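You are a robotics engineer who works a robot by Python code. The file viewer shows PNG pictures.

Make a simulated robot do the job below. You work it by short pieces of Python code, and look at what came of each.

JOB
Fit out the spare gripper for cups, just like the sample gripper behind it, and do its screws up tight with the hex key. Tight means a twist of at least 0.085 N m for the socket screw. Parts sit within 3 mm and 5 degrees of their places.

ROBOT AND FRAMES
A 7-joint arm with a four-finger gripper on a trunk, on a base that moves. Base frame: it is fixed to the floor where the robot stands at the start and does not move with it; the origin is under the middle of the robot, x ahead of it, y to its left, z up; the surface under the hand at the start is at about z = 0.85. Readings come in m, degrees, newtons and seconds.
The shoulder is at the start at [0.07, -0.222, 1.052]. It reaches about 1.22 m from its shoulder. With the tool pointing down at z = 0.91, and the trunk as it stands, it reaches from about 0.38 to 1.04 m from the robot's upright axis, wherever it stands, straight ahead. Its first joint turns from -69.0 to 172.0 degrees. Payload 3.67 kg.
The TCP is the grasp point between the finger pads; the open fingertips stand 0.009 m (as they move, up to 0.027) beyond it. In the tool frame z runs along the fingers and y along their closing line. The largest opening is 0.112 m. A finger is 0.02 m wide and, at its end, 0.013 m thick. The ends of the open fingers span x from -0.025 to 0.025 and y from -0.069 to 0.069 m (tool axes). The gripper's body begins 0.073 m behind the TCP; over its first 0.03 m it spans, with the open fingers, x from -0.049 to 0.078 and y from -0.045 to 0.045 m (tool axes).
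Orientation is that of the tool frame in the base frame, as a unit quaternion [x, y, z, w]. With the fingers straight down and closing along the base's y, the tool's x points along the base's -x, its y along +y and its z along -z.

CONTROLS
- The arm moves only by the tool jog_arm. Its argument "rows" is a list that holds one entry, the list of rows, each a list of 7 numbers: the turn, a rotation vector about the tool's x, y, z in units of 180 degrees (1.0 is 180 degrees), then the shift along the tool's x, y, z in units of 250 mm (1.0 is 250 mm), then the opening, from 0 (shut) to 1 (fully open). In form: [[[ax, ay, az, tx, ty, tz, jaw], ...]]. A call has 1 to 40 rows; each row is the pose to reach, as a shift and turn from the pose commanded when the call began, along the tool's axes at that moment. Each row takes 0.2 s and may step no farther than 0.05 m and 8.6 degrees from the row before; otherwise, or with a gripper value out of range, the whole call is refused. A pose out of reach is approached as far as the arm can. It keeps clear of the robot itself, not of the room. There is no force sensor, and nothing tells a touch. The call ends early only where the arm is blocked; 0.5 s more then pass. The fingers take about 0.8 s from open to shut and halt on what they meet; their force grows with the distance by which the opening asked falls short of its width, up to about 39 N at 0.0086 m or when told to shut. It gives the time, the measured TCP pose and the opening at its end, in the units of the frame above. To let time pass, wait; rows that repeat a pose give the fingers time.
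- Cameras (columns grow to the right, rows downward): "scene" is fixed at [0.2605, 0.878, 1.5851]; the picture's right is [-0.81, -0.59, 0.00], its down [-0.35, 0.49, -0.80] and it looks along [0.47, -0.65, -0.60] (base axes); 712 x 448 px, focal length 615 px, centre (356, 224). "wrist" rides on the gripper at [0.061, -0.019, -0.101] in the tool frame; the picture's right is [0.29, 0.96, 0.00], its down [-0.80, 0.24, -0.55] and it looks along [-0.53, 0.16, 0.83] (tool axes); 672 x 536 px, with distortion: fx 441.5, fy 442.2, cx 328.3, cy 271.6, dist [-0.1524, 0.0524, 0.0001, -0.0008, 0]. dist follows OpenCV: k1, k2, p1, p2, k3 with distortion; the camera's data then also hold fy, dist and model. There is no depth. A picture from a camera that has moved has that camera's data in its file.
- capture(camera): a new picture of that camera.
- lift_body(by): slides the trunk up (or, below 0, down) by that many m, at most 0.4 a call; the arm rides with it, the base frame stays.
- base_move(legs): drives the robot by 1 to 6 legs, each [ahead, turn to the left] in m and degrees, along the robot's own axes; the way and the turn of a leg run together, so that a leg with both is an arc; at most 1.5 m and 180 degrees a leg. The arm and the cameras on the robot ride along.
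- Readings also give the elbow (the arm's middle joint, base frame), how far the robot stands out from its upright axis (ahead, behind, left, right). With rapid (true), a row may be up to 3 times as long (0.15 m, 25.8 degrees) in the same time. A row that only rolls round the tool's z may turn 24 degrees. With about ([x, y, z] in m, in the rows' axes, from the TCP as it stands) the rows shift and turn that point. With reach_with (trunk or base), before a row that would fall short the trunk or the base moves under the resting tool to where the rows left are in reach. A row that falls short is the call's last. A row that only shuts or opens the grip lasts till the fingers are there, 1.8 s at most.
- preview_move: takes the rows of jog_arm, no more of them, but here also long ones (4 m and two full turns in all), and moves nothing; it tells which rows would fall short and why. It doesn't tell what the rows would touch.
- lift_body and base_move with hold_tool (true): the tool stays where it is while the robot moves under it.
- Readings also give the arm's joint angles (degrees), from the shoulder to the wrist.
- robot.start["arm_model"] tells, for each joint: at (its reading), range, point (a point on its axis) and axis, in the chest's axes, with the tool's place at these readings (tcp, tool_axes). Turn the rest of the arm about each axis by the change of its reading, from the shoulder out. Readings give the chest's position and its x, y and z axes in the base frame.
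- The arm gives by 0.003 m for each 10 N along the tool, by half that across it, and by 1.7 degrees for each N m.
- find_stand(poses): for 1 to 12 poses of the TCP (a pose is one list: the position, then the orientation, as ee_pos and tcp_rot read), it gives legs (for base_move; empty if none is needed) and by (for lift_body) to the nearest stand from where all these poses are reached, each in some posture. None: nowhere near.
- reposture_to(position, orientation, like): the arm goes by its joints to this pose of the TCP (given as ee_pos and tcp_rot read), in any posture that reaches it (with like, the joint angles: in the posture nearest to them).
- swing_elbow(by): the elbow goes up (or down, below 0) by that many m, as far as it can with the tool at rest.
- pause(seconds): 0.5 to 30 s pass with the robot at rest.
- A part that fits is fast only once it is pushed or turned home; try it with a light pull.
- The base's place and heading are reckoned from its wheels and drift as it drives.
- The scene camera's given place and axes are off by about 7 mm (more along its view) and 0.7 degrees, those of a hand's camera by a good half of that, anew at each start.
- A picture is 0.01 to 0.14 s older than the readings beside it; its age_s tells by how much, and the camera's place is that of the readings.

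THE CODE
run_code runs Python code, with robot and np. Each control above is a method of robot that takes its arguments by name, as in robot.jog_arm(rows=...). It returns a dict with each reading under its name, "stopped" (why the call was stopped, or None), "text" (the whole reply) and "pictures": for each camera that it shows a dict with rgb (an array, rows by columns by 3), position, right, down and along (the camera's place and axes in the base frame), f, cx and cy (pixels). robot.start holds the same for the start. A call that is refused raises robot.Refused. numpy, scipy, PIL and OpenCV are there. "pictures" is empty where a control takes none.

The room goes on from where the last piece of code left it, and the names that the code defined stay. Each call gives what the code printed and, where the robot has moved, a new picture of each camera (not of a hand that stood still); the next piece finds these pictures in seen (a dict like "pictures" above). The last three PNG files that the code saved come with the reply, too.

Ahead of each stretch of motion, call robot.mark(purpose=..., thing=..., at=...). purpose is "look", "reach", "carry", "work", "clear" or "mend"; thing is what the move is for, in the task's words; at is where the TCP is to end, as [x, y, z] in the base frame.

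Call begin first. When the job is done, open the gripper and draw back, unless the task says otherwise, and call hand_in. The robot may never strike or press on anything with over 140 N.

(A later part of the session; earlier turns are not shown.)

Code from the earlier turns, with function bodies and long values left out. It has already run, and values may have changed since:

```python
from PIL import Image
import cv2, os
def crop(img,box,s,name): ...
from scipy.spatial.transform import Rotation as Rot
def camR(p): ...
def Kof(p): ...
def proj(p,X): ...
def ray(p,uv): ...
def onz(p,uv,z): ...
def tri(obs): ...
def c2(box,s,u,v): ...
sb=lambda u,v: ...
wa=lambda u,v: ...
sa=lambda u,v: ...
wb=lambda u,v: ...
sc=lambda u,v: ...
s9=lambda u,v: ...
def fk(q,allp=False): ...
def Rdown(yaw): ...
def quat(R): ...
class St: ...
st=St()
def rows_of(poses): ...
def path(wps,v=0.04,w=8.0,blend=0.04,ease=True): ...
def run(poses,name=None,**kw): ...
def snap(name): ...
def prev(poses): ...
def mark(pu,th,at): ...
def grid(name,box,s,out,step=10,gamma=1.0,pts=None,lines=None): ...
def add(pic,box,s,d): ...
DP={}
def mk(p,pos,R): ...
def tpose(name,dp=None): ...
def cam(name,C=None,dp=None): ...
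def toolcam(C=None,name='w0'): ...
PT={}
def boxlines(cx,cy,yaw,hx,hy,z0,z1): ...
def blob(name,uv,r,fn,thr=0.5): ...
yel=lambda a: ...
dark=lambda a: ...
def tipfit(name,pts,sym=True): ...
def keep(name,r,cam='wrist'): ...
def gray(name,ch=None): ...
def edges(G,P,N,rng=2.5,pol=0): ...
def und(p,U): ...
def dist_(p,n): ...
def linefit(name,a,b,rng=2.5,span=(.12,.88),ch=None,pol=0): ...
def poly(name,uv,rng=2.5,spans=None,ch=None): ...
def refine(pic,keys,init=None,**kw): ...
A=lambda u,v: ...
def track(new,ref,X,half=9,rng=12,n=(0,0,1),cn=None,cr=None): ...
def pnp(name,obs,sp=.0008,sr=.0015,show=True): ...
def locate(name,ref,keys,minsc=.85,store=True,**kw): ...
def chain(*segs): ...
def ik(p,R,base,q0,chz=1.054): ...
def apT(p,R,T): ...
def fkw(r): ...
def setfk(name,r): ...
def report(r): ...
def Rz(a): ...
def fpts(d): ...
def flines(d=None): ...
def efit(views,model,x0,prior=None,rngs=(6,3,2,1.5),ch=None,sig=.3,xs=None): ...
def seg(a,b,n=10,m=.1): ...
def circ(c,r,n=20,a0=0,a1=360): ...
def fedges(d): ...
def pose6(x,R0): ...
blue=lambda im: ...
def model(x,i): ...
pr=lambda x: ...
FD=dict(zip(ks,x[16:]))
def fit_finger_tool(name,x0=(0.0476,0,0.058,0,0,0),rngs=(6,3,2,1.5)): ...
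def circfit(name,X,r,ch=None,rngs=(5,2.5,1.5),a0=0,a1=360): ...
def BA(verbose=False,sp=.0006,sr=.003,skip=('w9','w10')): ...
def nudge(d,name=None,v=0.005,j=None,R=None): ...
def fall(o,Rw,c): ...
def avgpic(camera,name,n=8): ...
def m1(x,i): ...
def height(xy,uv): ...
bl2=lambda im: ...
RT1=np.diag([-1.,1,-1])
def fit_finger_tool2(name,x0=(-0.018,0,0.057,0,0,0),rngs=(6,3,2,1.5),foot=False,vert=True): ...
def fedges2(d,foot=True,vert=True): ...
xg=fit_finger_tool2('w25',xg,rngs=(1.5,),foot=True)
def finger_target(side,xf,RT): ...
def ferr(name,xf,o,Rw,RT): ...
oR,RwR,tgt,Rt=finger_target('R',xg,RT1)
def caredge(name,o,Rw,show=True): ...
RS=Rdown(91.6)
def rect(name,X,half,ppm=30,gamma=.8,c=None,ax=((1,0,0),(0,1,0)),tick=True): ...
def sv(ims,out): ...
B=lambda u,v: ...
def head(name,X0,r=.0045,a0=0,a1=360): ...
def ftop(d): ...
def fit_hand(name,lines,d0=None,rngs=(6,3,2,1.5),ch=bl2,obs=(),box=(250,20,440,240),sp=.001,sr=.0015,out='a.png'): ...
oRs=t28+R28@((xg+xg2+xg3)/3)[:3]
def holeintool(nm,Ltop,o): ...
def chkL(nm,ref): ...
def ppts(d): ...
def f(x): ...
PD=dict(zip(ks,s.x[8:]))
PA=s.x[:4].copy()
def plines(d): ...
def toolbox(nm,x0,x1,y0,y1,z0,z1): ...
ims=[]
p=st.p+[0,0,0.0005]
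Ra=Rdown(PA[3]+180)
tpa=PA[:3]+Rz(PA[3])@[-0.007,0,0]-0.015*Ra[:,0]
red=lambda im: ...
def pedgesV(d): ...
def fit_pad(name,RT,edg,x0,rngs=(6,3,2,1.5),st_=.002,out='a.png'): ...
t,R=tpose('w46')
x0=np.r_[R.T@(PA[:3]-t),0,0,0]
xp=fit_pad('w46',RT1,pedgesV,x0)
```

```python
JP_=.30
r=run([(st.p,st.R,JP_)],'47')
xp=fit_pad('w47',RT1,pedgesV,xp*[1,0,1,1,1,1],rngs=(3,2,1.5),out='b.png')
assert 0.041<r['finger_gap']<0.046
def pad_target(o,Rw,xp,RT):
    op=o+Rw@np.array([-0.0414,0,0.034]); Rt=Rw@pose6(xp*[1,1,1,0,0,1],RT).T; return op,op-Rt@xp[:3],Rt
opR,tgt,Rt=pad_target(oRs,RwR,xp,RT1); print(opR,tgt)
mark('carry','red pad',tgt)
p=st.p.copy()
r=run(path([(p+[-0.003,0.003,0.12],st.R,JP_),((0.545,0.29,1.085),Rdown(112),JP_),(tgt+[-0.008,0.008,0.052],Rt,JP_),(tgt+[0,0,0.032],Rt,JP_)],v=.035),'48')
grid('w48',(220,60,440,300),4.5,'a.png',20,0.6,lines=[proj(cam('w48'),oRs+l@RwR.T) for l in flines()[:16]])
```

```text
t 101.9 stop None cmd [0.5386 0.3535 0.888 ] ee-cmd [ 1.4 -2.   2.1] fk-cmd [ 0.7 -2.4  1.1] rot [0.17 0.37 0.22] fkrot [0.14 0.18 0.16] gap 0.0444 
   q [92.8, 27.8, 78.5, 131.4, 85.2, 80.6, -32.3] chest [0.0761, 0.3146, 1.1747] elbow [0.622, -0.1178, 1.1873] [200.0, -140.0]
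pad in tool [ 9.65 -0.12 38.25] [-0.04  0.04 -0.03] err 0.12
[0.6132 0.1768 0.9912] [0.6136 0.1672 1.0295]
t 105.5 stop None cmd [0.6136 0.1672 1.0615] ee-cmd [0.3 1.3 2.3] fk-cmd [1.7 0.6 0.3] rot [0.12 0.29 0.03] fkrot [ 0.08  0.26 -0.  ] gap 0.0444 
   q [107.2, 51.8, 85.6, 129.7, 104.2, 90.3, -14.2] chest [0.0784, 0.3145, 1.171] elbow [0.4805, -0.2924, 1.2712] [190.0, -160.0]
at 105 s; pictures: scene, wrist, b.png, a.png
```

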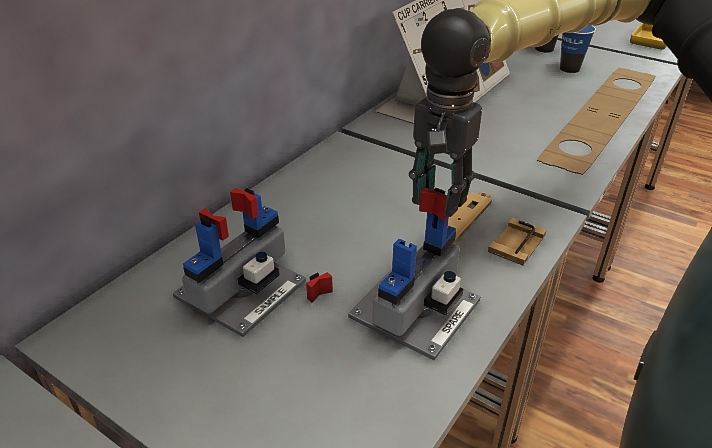

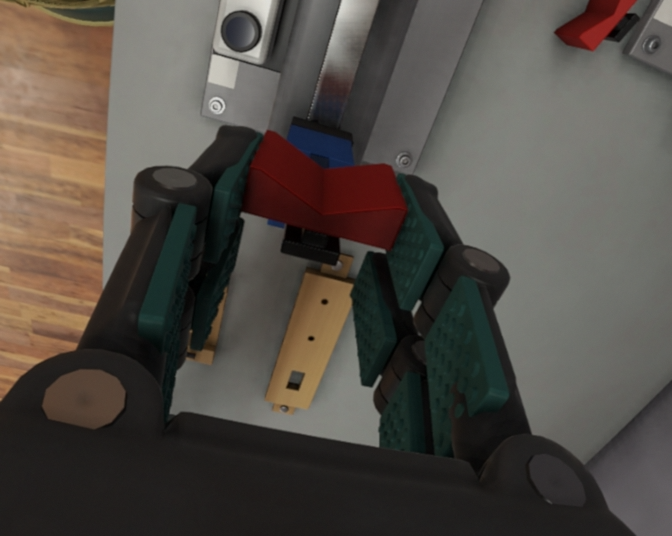

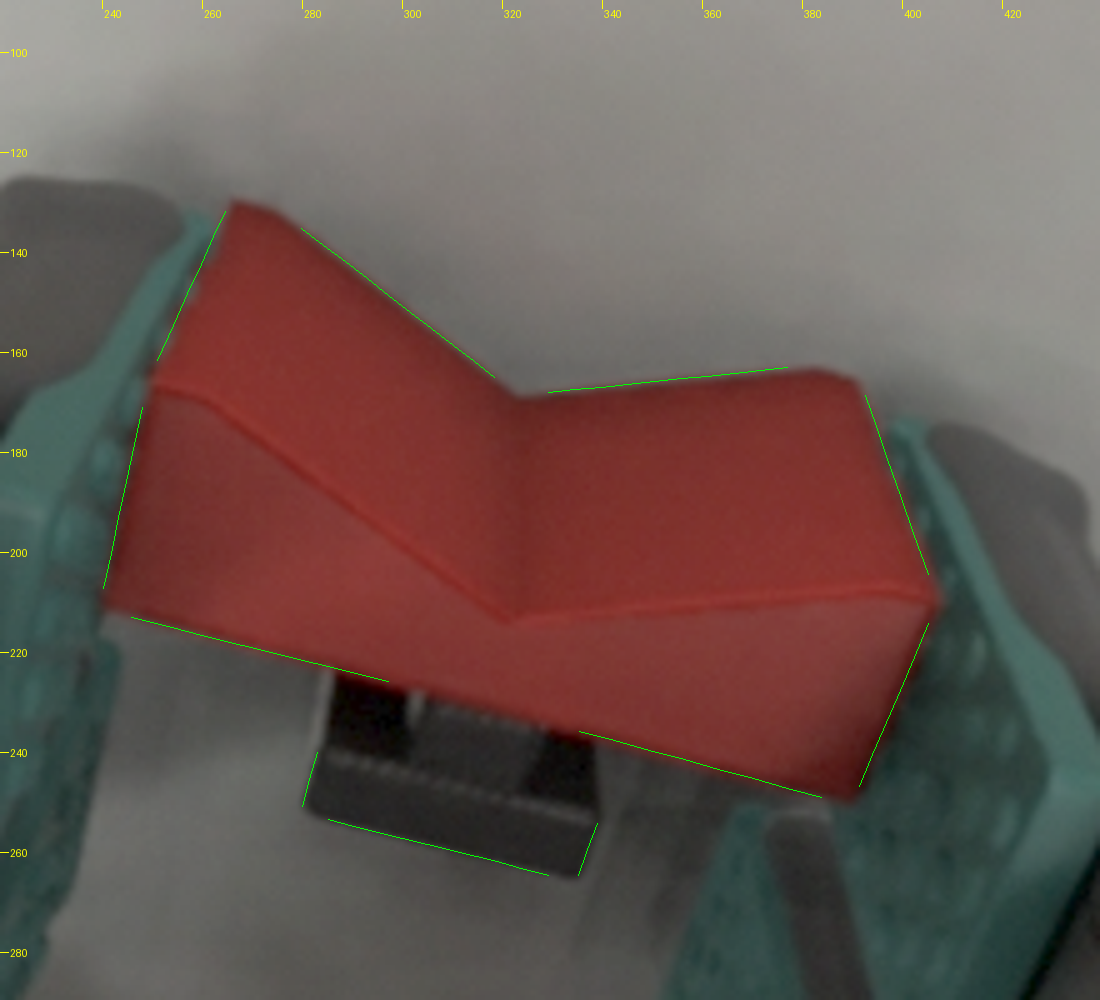

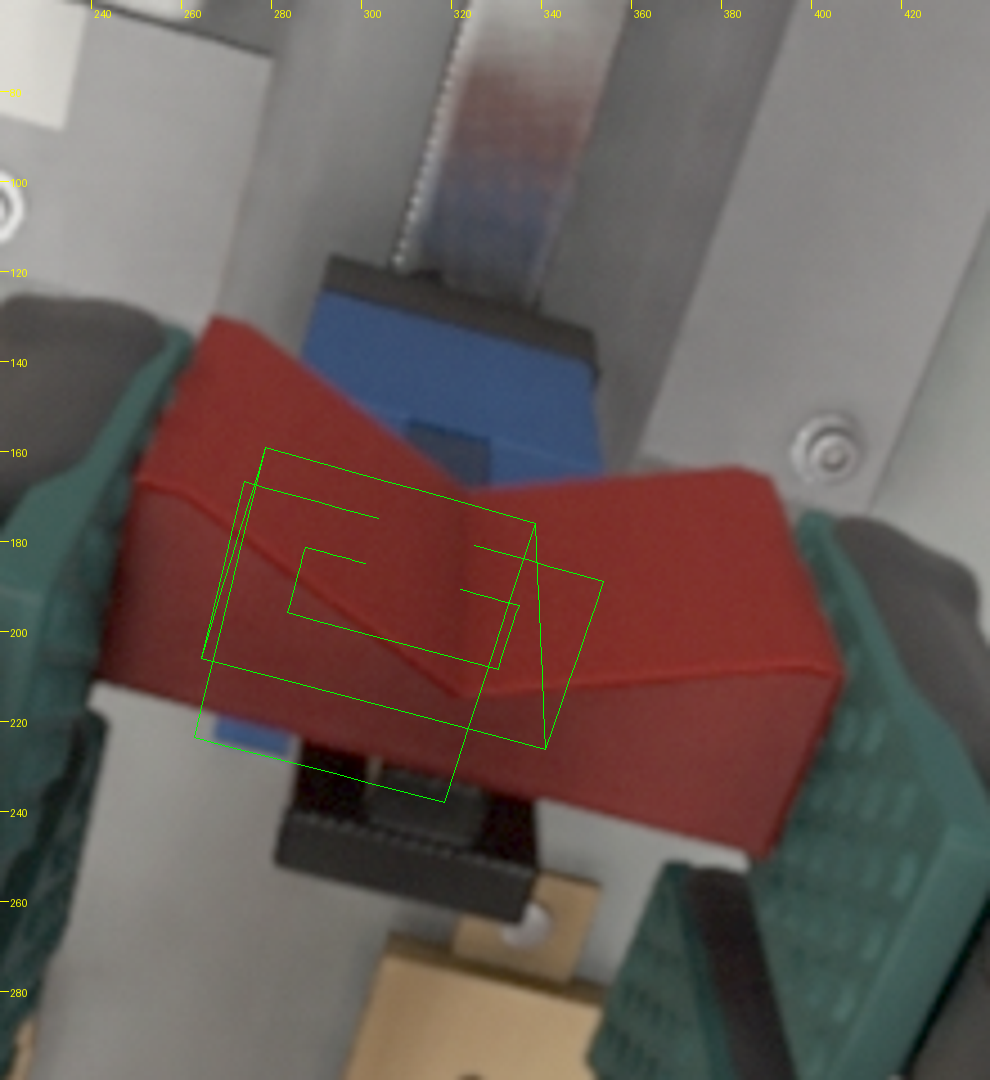

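```python
RK=['boltR','labR1','boltR2','skR1','stripL0']
DP.pop('w28'); t28,R28=locate('w28','w26',RK,half=7,store=False)
xg3=fit_finger_tool2('w28',xg,rngs=(1.5,),foot=True); oRs2=t28+R28@xg3[:3]; print('finger R',oRs2,oRs); oRs=np.r_[oRs2[:2],PT['holeR'][2]]
PT['nailR']=onz(cam('w30'),c2((210,125),4,212,903),PT['nailL'][2]); PT['pkc']=onz(cam('w30'),(287.5,273),.860)
t,R=locate('w48','w28',RK+['nailR','pkc'],half=7,store=False)
P=fpts(FD); c=cam('w48')
for k,u in (('Fb-',(324,293)),('Fb+',(587,364)),('E-',(212,737))):
    print(k,(onz(c,c2((220,60),4.5,*u),(oRs+RwR@P[k])[2])-(oRs+RwR@P[k]))*1e3)
def perr(nm,xp,op,Rw,RT):
    t,R=tpose(nm); Rf=R@pose6(xp,RT); pm=np.array([.0074,0,0])
    e=t+R@xp[:3]+Rf@pm-(op+Rw@pm); print('tab - seat mm',(e*1e3).round(2),'deg',np.degrees(Rot.from_matrix(Rf@Rw.T).as_rotvec()).round(2)); return e
xp=fit_pad('w47',RT1,pedgesV,xp,rngs=(1.5,)); xp2=fit_pad('w48',RT1,pedgesV,xp,rngs=(1.5,))
opR,tgt,Rt=pad_target(oRs,RwR,xp,RT1); e=perr('w48',xp,opR,RwR,RT1)
def ffront(o,Rw):
    return [o+l@Rw.T for l in [seg(P['Fb+'],P['Fb-'],8,0),seg(P['Fb+'],P['TF+'],8,0),seg(P['Fb-'],P['TF-'],8,0),seg((-.041,.004,.034),(-.041,-.004,.034),3,0),seg((-.041,.004,.034),(-.041,.004,.06),3,0),seg((-.041,-.004,.034),(-.041,-.004,.06),3,0),seg(P['E+'],P['E-'],8,0),seg(P['E-'],P['B-'],8,0)]]
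grid('w48',(255,105,375,240),8,'a.png',20,0.6,lines=[proj(cam('w48'),l) for l in ffront(oRs,RwR)])
```

```text
pnp w28 [ 0.8  -0.41  0.82] [-0.01 -0.02  0.01] res [-0.  -0.1 -0.1 -0.   0.   0.1  0.   0.1  0.1  0.1]
finger in tool [-16.43   0.06  59.14] [-0.06 -0.24 -0.14] err 0.09
finger R [0.6149 0.1352 0.957 ] [0.6143 0.1354 0.9572]
skip nailR 0.33
pnp w48 [-1.11 -0.22  0.42] [-0.   -0.    0.03] res [ 0.1  0.   0.1 -0.1  0.   0.  -0.3 -0.1  0.1  0.4 -0.  -0.2]
Fb- [ 0.215  -0.1674  0.    ]
Fb+ [-0.7629  0.3938  0.    ]
E- [0.3698 0.5909 0.    ]
pad in tool [ 9.71 -0.11 38.07] [-0.09 -0.04 -0.06] err 0.09
pad in tool [ 9.54 -0.07 38.4 ] [-0.12 -0.09 -0.02] err 0.13
tab - seat mm [-0.04  0.65 32.58] deg [0.04 0.17 0.06]
at 105 s; pictures: b.png, a.png
```

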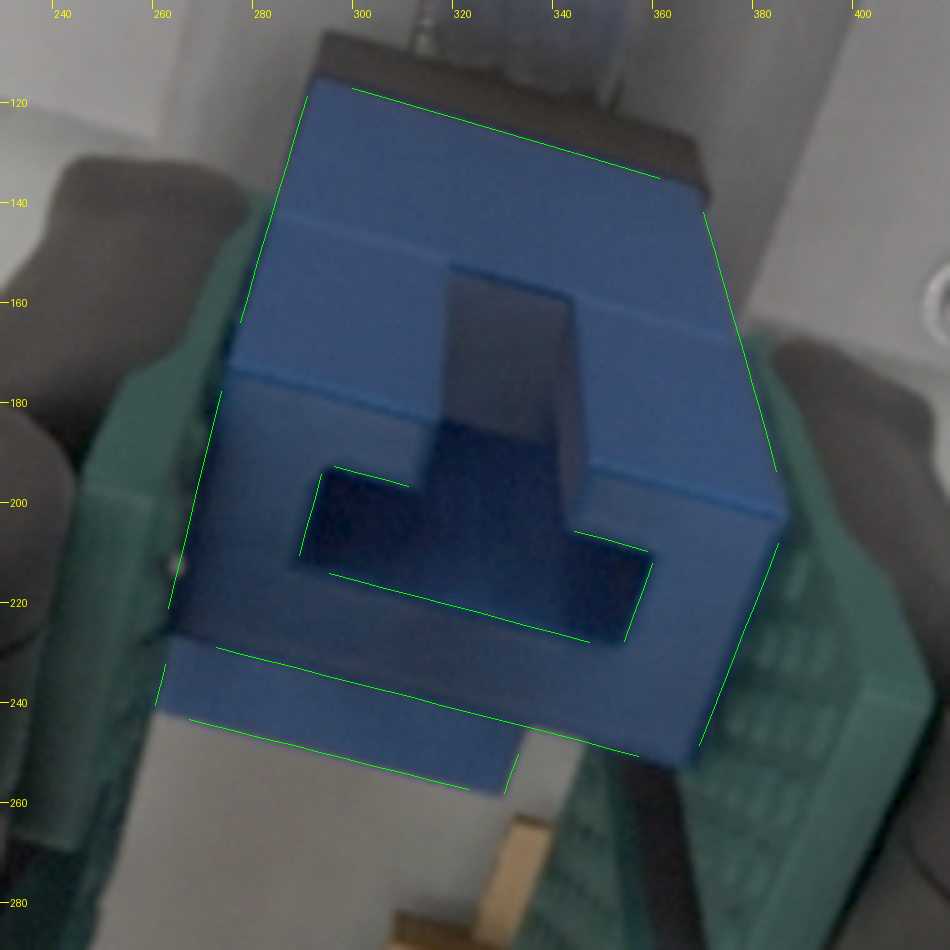

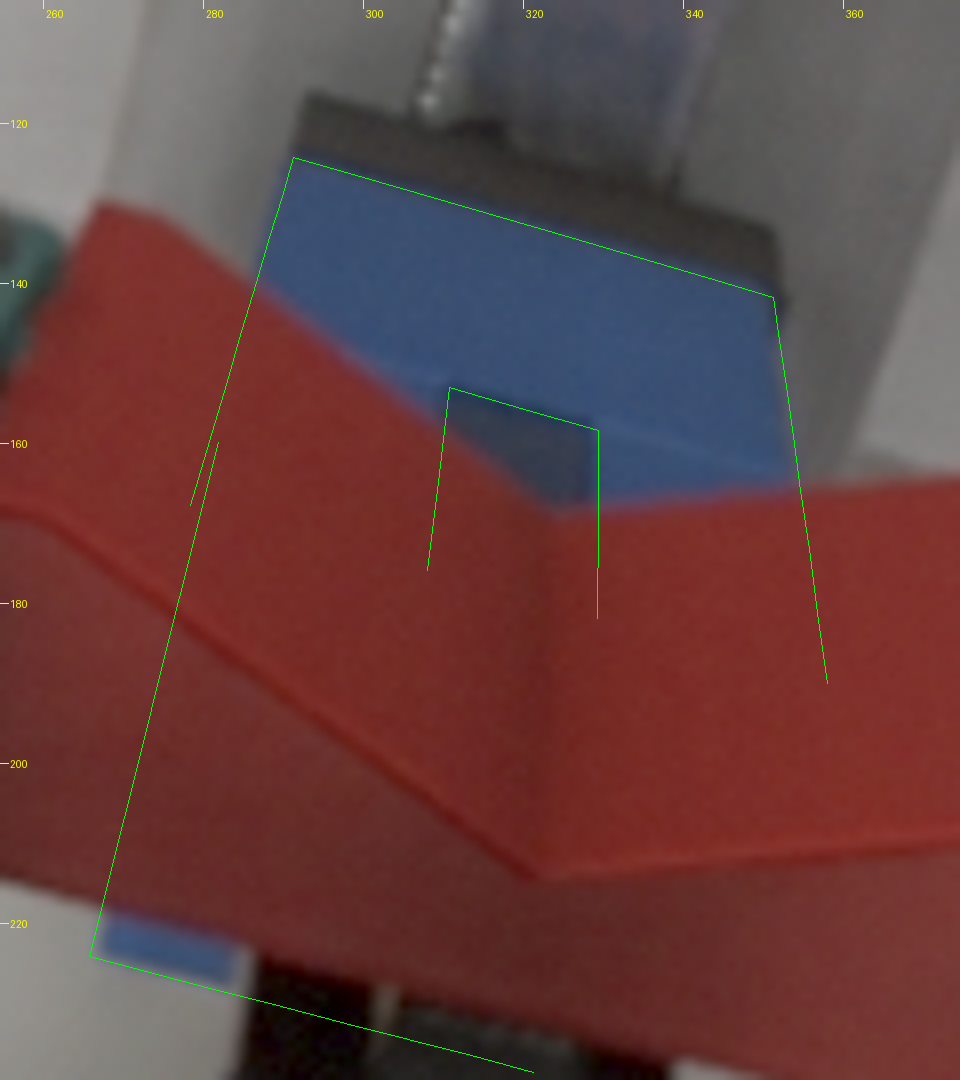

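```python
oRs=oRs+[-0.00025,0.0002,0]; opR,tgt,Rt=pad_target(oRs,RwR,xp,RT1)
r=nudge([-0.2,-0.4,-5],'49')
t,R=locate('w49','w48',RK+['pkc'],half=7,store=False); e=perr('w49',xp,opR,RwR,RT1)
grid('w49',(255,105,375,240),8,'a.png',20,0.6,lines=[proj(cam('w49'),l) for l in ffront(oRs,RwR)])
```

```text
t 106.3 stop None cmd [0.6134 0.1668 1.0565] ee-cmd [0.1 0.4 2.6] fk-cmd [ 1.7 -0.8  1.9] rot [0.12 0.29 0.03] fkrot [ 0.22  0.16 -0.03] gap 0.0444 
   q [107.0, 52.1, 85.4, 129.9, 103.8, 90.0, -14.3] chest [0.0782, 0.3143, 1.171] elbow [0.4764, -0.294, 1.2708] [190.0, -160.0]
pnp w49 [-1.44 -0.21 -0.53] [-0.05  0.07  0.02] res [ 0.   0.1 -0.   0.2 -0.1 -0.2  0.1 -0.  -0.3 -0.4  0.1  0.3]
tab - seat mm [-0.38 -1.23 28.32] deg [0.13 0.14 0.03]
at 106 s; pictures: scene, wrist, a.png
```

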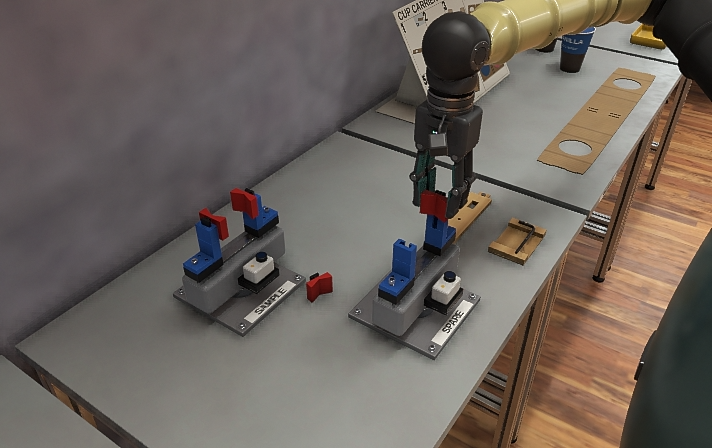

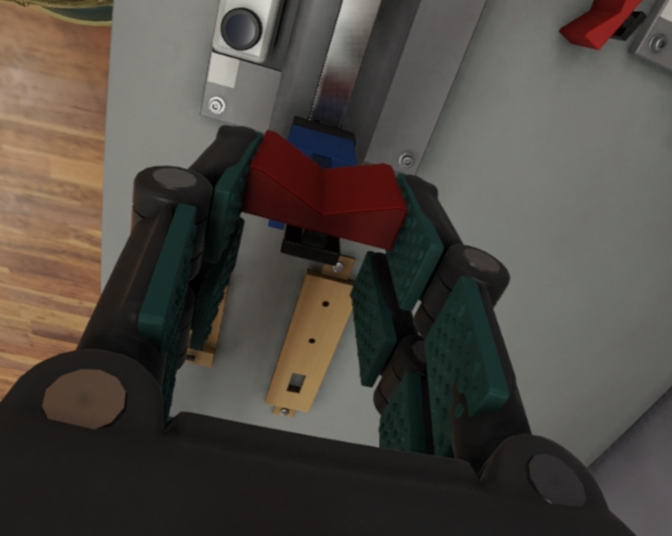

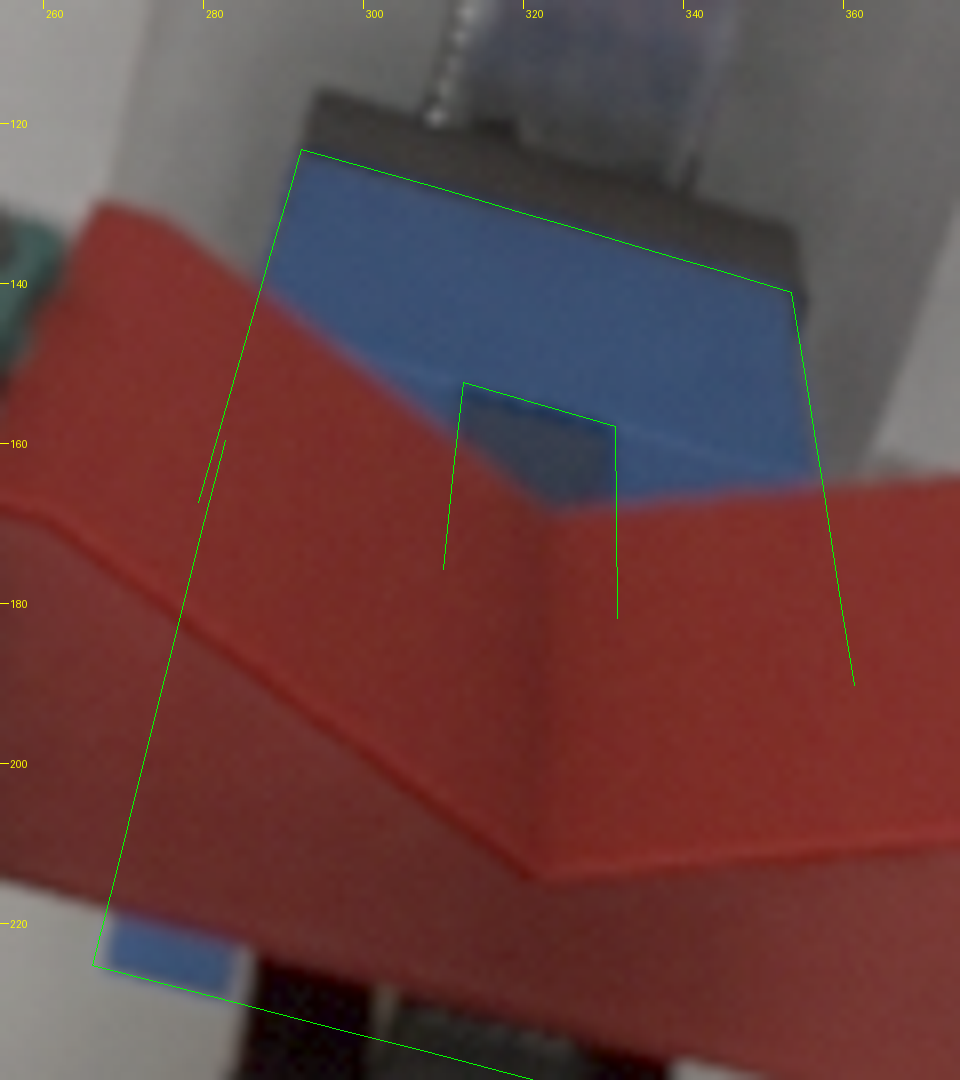

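```python
r=nudge([0.3,1.3,-1.2],'50')
t,R=locate('w50','w48',RK+['pkc'],half=7,store=False); e=perr('w50',xp,opR,RwR,RT1)
```

```text
t 106.9 stop None cmd [0.6137 0.1681 1.0553] ee-cmd [ 1.  -0.3  1.3] fk-cmd [ 2.2 -1.   0. ] rot [0.12 0.29 0.03] fkrot [0.12 0.31 0.03] gap 0.0444 
   q [106.8, 51.9, 85.2, 129.8, 103.6, 89.9, -14.3] chest [0.0784, 0.3144, 1.171] elbow [0.4823, -0.2921, 1.2688] [190.0, -160.0]
pnp w50 [-0.26  0.08  0.21] [-0.03  0.05 -0.02] res [-0.1 -0.  -0.1  0.  -0.  -0.   0.3  0.1 -0.  -0.2  0.   0.2]
tab - seat mm [ 1.61  0.09 25.93] deg [0.05 0.27 0.05]
at 107 s; pictures: scene, wrist
```

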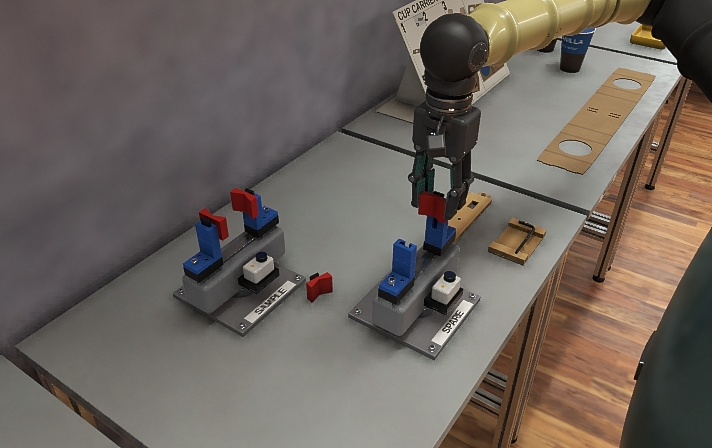

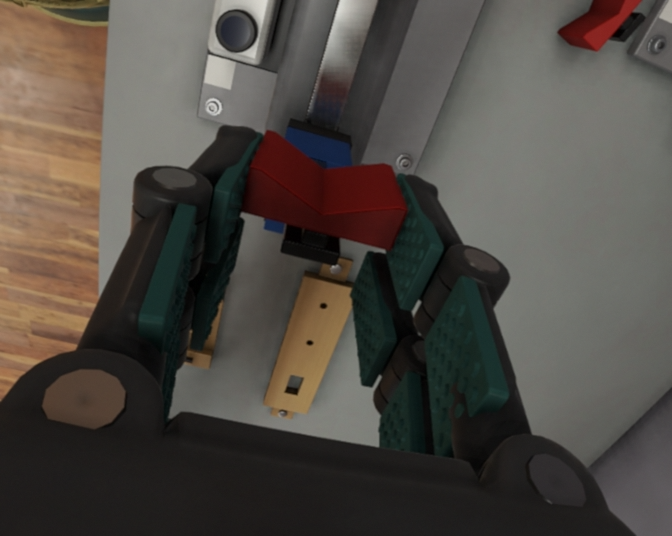

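```python
p=st.p+np.array([-1.3,0,0])*1e-3
r=run([(p,st.R,st.j),(p+[0,0,-0.0005],st.R,st.j),(p+[0,0,-0.002],st.R,st.j)],'51')
t,R=locate('w51','w48',RK+['pkc'],half=7,store=False); e=perr('w51',xp,opR,RwR,RT1)
xp2=fit_pad('w51',RT1,pedgesV,xp,rngs=(1.5,),out='b.png')
grid('w51',(255,105,375,240),8,'a.png',20,0.6,lines=[proj(cam('w51'),l) for l in ffront(oRs,RwR)])
```

```text
t 107.6 stop None cmd [0.6124 0.1681 1.0533] ee-cmd [ 0.2 -0.1  2.2] fk-cmd [ 2.9 -0.2  1.1] rot [0.12 0.29 0.03] fkrot [0.09 0.27 0.01] gap 0.0444 
   q [106.8, 51.8, 85.1, 129.9, 103.5, 89.8, -14.1] chest [0.0783, 0.3143, 1.171] elbow [0.4814, -0.2948, 1.2712] [190.0, -160.0]
pnp w51 [-1.16 -0.18 -0.33] [-0.    0.02  0.01] res [ 0.1 -0.1 -0.   0.1 -0.   0.  -0.1  0.  -0.  -0.3  0.   0.1]
tab - seat mm [ 0.08  0.64 24.52] deg [0.05 0.19 0.05]
pad in tool [ 9.57 -0.07 38.29] [-0.14 -0.13 -0.01] err 0.13
at 108 s; pictures: scene, wrist, b.png, a.png
```

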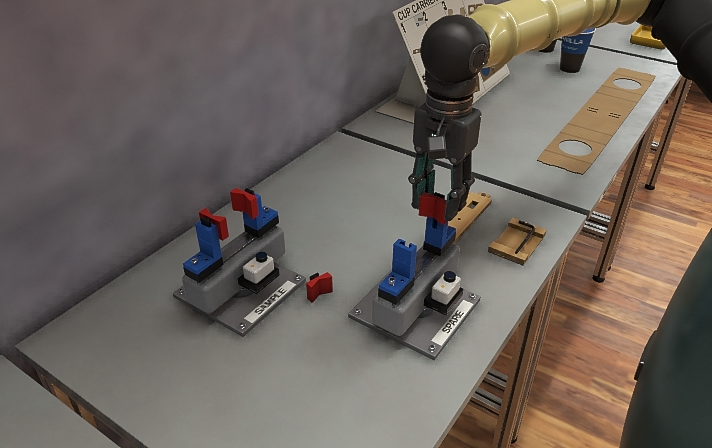

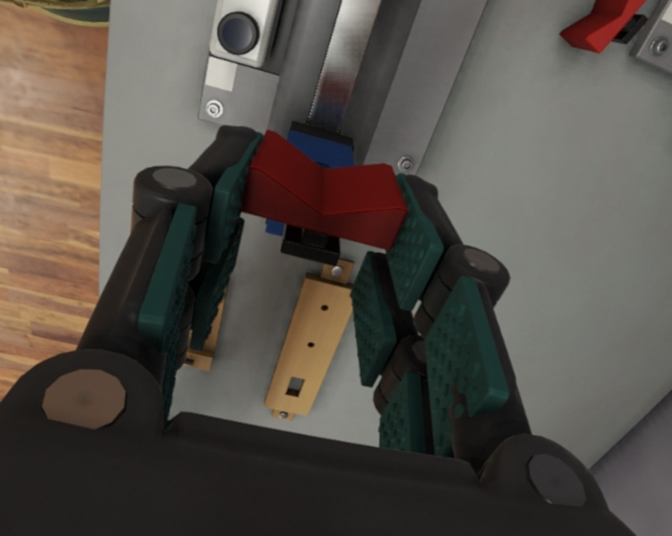

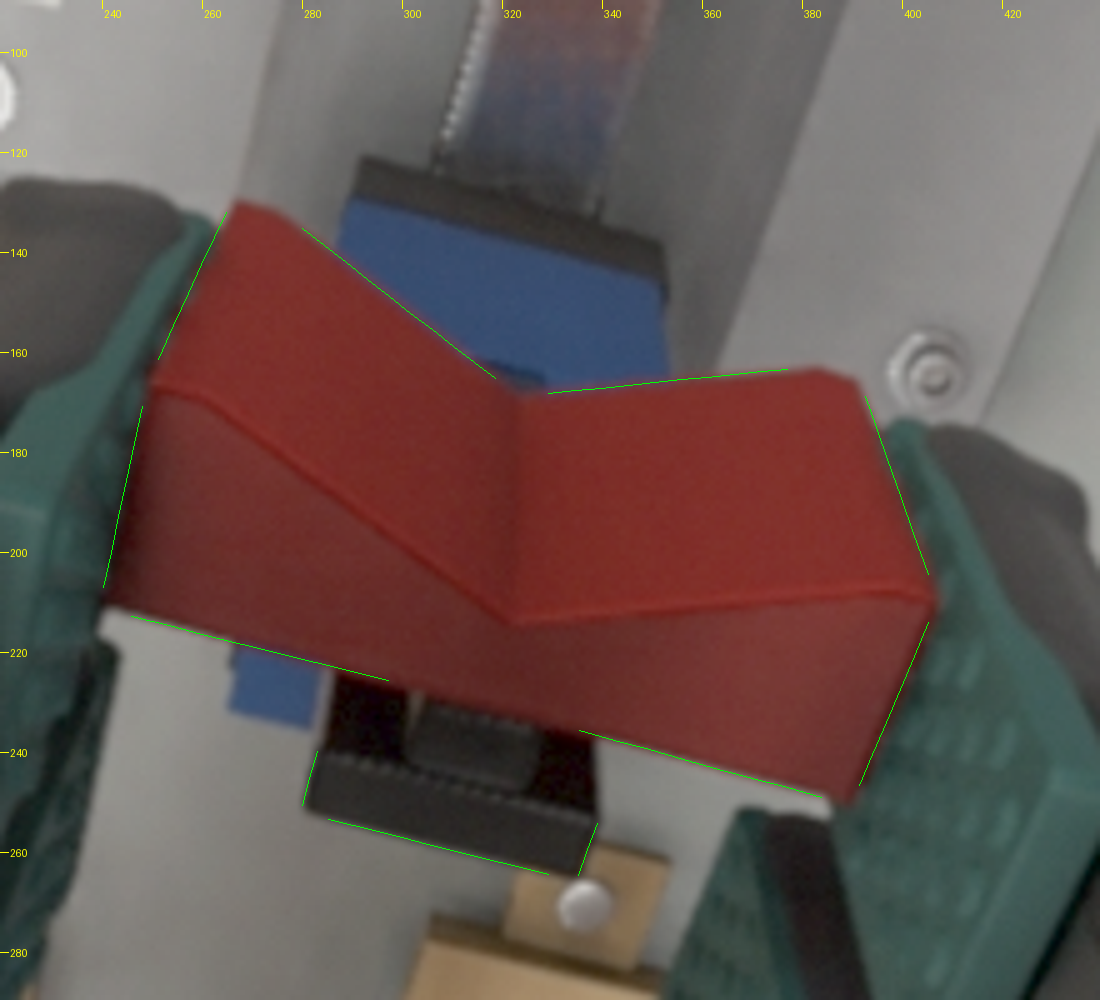

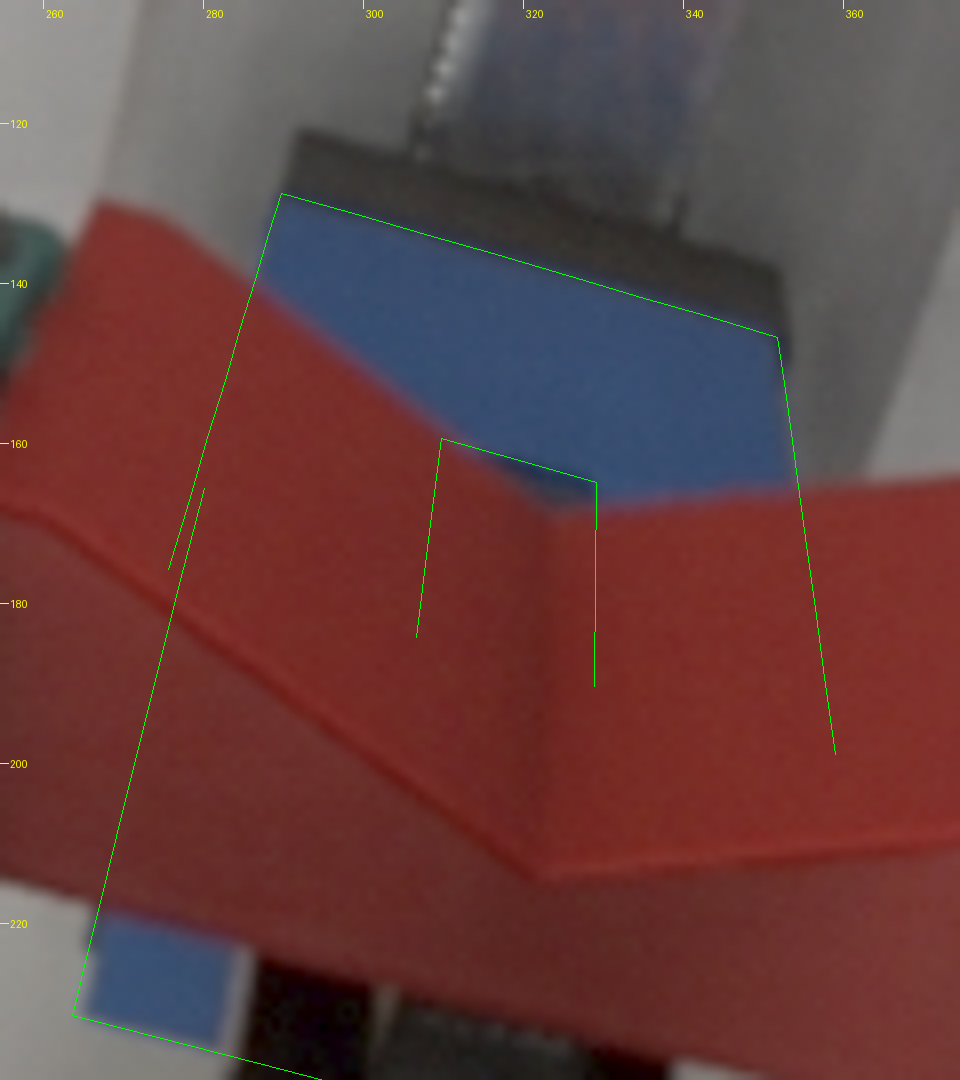

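```python
r=nudge([0.3,-0.3,-5],'52',v=0.003)
t,R=locate('w52','w48',RK+['pkc'],half=7,store=False); e=perr('w52',xp,opR,RwR,RT1)
xp2=fit_pad('w52',RT1,pedgesV,xp,rngs=(1.5,),out='b.png')
```

```text
t 108.3 stop None cmd [0.6127 0.1678 1.0483] ee-cmd [0.2 0.1 2.5] fk-cmd [ 2.5 -0.1  1.1] rot [0.12 0.29 0.03] fkrot [0.16 0.14 0.06] gap 0.0444 
   q [106.5, 51.9, 84.8, 130.1, 102.9, 89.4, -14.1] chest [0.0782, 0.3143, 1.171] elbow [0.4843, -0.2958, 1.2635] [190.0, -160.0]
pnp w52 [-1.17 -0.27 -0.35] [-0.05  0.04 -0.05] res [ 0.  -0.  -0.   0.  -0.2  0.1  0.1  0.   0.  -0.4 -0.   0.3]
tab - seat mm [ 0.1   0.35 19.49] deg [0.07 0.09 0.04]
pad in tool [ 9.52 -0.08 38.33] [-0.11 -0.17 -0.01] err 0.13
at 108 s; pictures: scene, wrist, b.png
```

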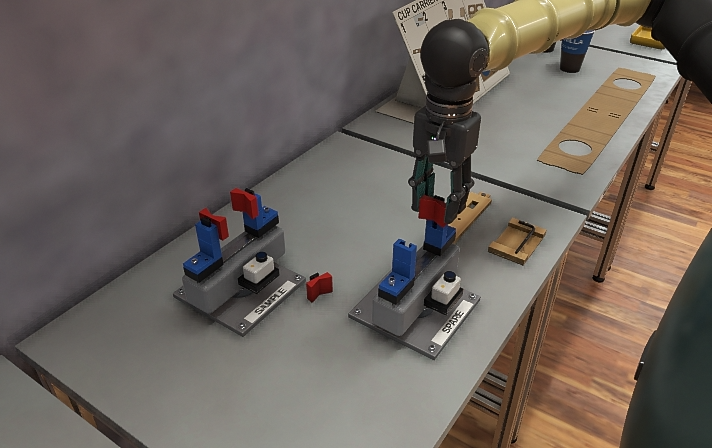

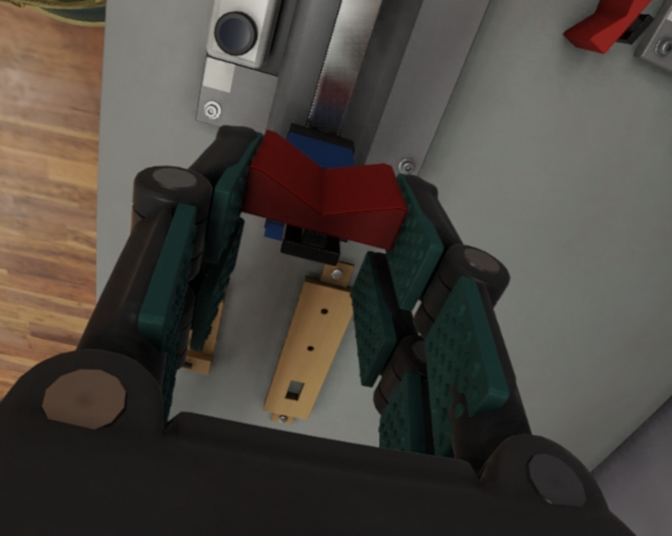

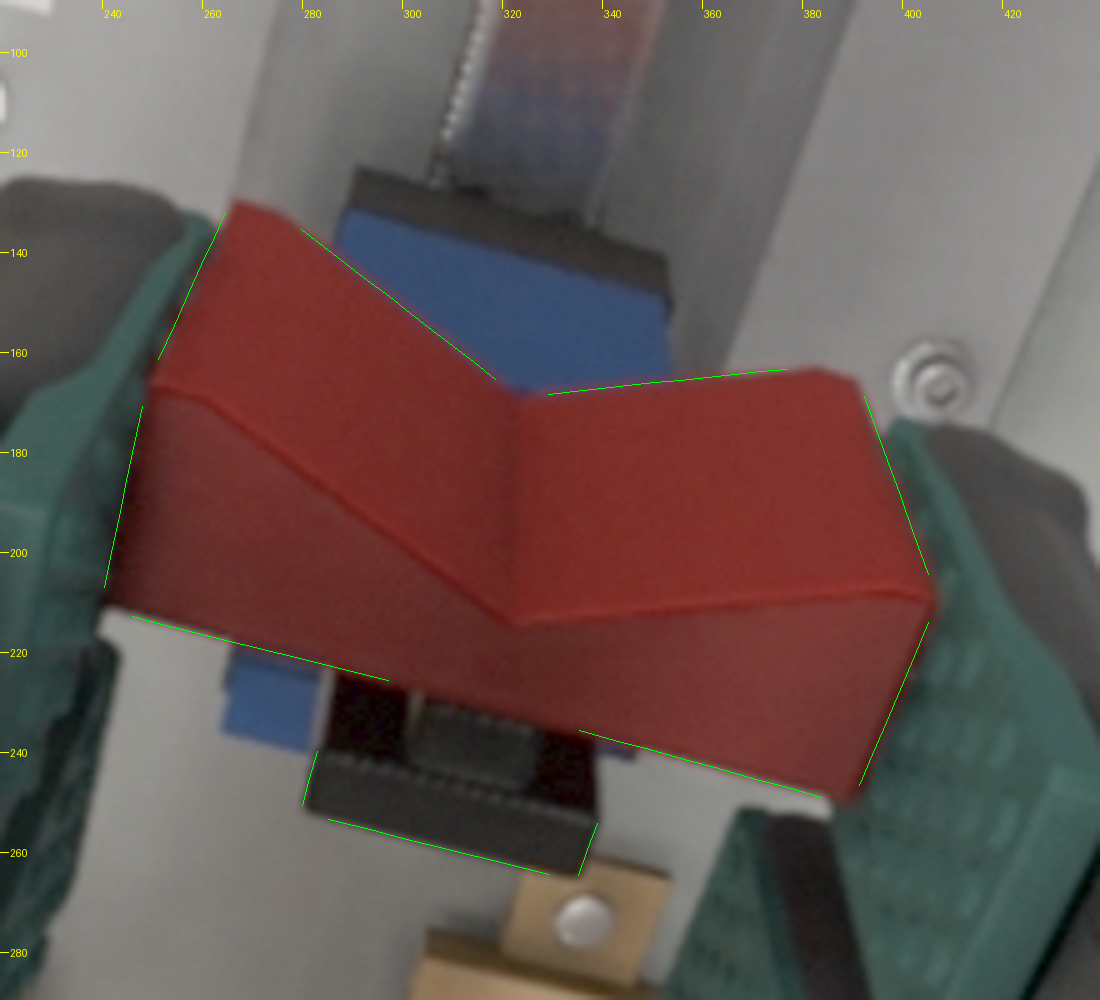

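```python
p=st.p.copy()
r=run([(p+[0,-0.0001,-z*1e-3],st.R,st.j) for z in(4,9,14,18,21,23.5,26)],'53')
t,R=locate('w53','w52',RK+['pkc'],half=7,store=False); e=perr('w53',xp,opR,RwR,RT1)
xp2=fit_pad('w53',RT1,pedgesV,xp,rngs=(1.5,),out='b.png'); e=perr('w53',xp2,opR,RwR,RT1)
```

```text
t 110.0 stop None cmd [0.6127 0.1677 1.0223] ee-cmd [1.3 0.7 7.4] fk-cmd [0.2 1.  6.9] rot [ 0.29 -0.03  0.03] fkrot [0.33 0.01 0.1 ] gap 0.0444 
   q [104.2, 52.1, 84.2, 130.7, 100.2, 88.2, -13.8] chest [0.0756, 0.3151, 1.1745] elbow [0.481, -0.2933, 1.2561] [190.0, -160.0]
skip boltR2 0.28
pnp w53 [ 1.29 -1.03  0.14] [-0.07 -0.04 -0.1 ] res [ 0.1 -0.   0.1 -0.1  0.   0.1 -0.1 -0.2 -0.1  0.3]
tab - seat mm [ 0.41  0.67 -0.29] deg [ 0.22 -0.13  0.03]
pad in tool [ 9.47 -0.05 38.61] [-0.14 -0.05 -0.01] err 0.11
tab - seat mm [ 0.47  0.44 -0.84] deg [ 0.22 -0.18 -0.02]
at 110 s; pictures: scene, wrist, b.png
```

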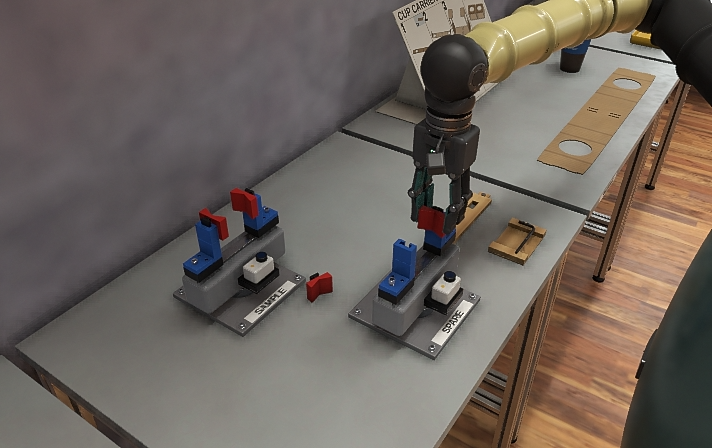

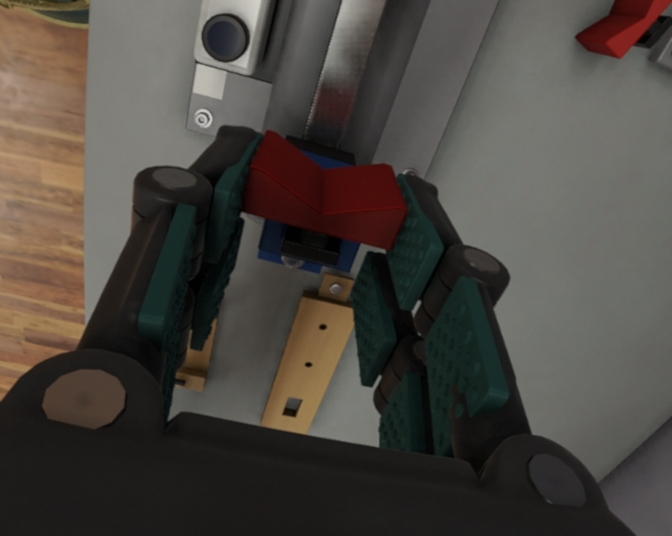

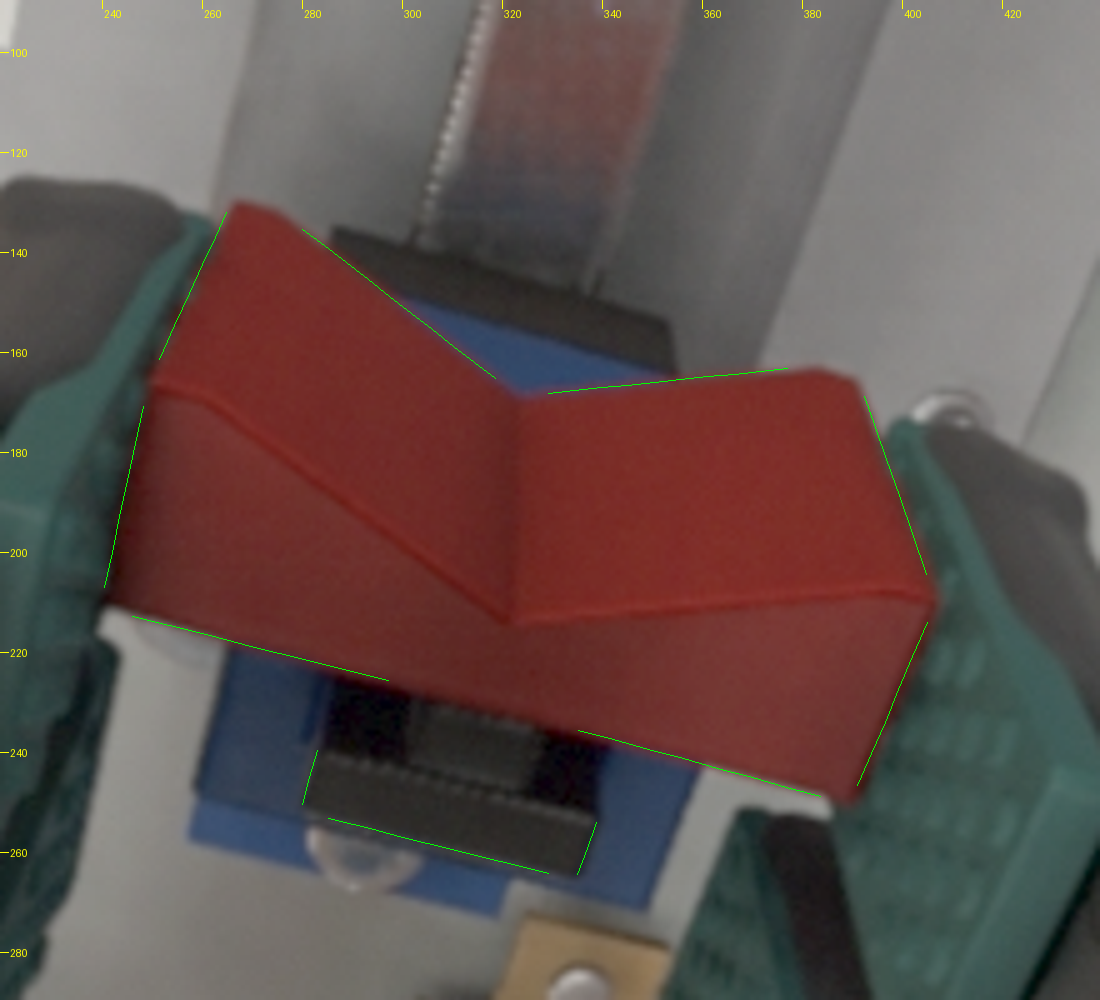

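```python
r=nudge([0,0,8.3],'54',v=0.005)
t,R=locate('w54','w53',RK+['pkc'],half=7,store=False); e=perr('w54',xp,opR,RwR,RT1)
ims=[]
for nm in('w53','w54'):
    grid(nm,(250,120,380,290),5,'t.png',20,0.6); ims.append(np.array(Image.open('t.png')))
os.remove('t.png'); sv(ims,'a.png')
```

```text
t 110.9 stop None cmd [0.6127 0.1677 1.0306] ee-cmd [0.8 0.2 0.2] fk-cmd [ 1.8 -0.7 -0.4] rot [0.12 0.13 0.03] fkrot [0.08 0.29 0.07] gap 0.0444 
   q [104.5, 52.1, 84.1, 130.7, 100.6, 88.5, -13.8] chest [0.0785, 0.3145, 1.1743] elbow [0.4823, -0.2974, 1.257] [190.0, -160.0]
pnp w54 [-0.55  0.43  0.35] [ 0.03  0.   -0.02] res [ 0.1  0.   0.1  0.2  1.1 -0.9 -0.3  0.2 -0.3  0.1 -0.3  0. ]
tab - seat mm [-0.04  0.36  0.99] deg [0.06 0.2  0.09]
at 111 s; pictures: scene, wrist, a.png
```

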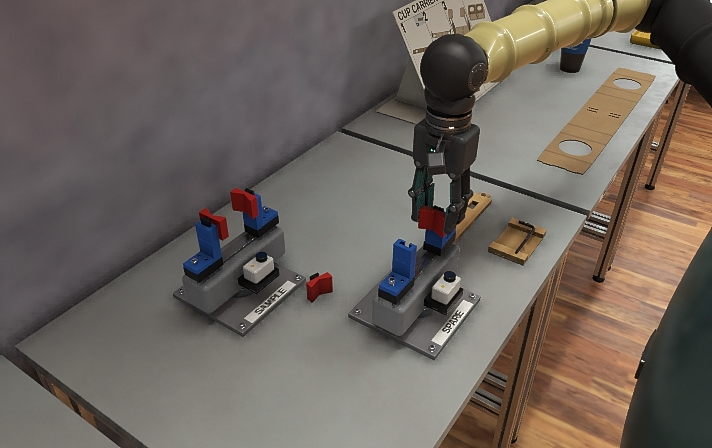

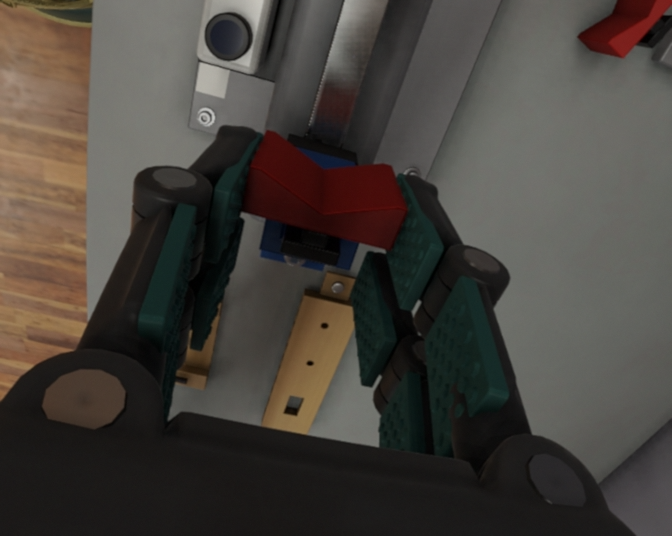

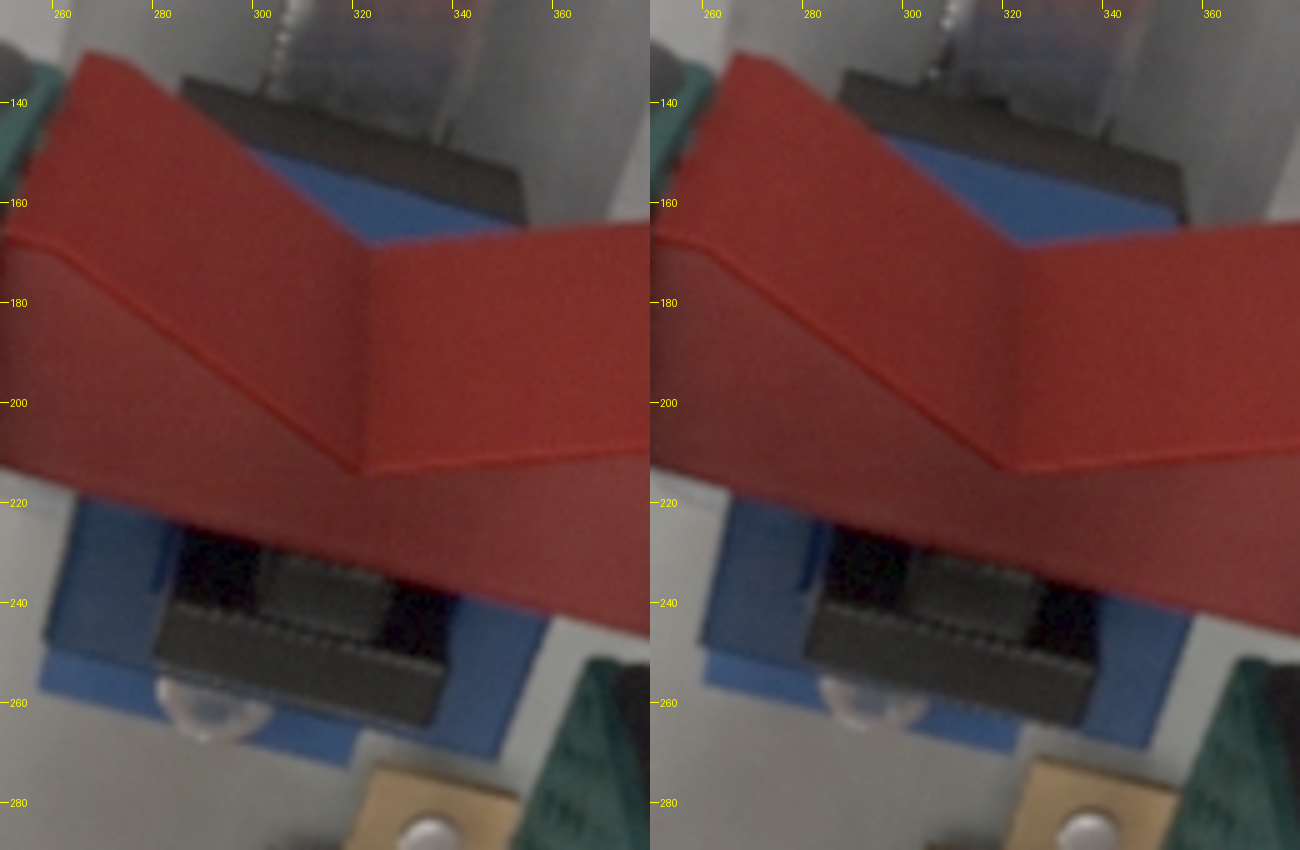

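```python
r=nudge([0,0,3],'55',v=0.003)
t,R=locate('w55','w53',RK+['pkc'],half=7,store=False); e=perr('w55',xp,opR,RwR,RT1)
ims=[]
for nm in('w53','w55'):
    grid(nm,(250,120,380,290),5,'t.png',20,0.6,lines=[proj(cam(nm),l) for l in ffront(oRs,RwR)[:1]+[oRs+seg(P['TB+'],P['TB-'],5,0)@RwR.T]]); ims.append(np.array(Image.open('t.png')))
os.remove('t.png'); sv(ims,'a.png')
```

```text
t 111.5 stop None cmd [0.6127 0.1677 1.0336] ee-cmd [ 2.2 -1.  -0.1] fk-cmd [ 2.7 -0.4  0.7] rot [0.12 0.29 0.03] fkrot [ 0.17  0.15 -0.01] gap 0.0444 
   q [104.8, 52.1, 84.3, 130.6, 100.9, 88.6, -13.8] chest [0.0787, 0.3146, 1.1744] elbow [0.4846, -0.2938, 1.2618] [190.0, -160.0]
pnp w55 [-1.86 -0.38 -1.42] [-0.11  0.11  0.04] res [ 0.   0.   0.1  0.1 -2.1 -4.   0.2  0.   0.1  0.4 -0.   0.1]
tab - seat mm [-0.46 -0.2   3.31] deg [0.02 0.16 0.07]
at 112 s; pictures: scene, wrist, a.png
```

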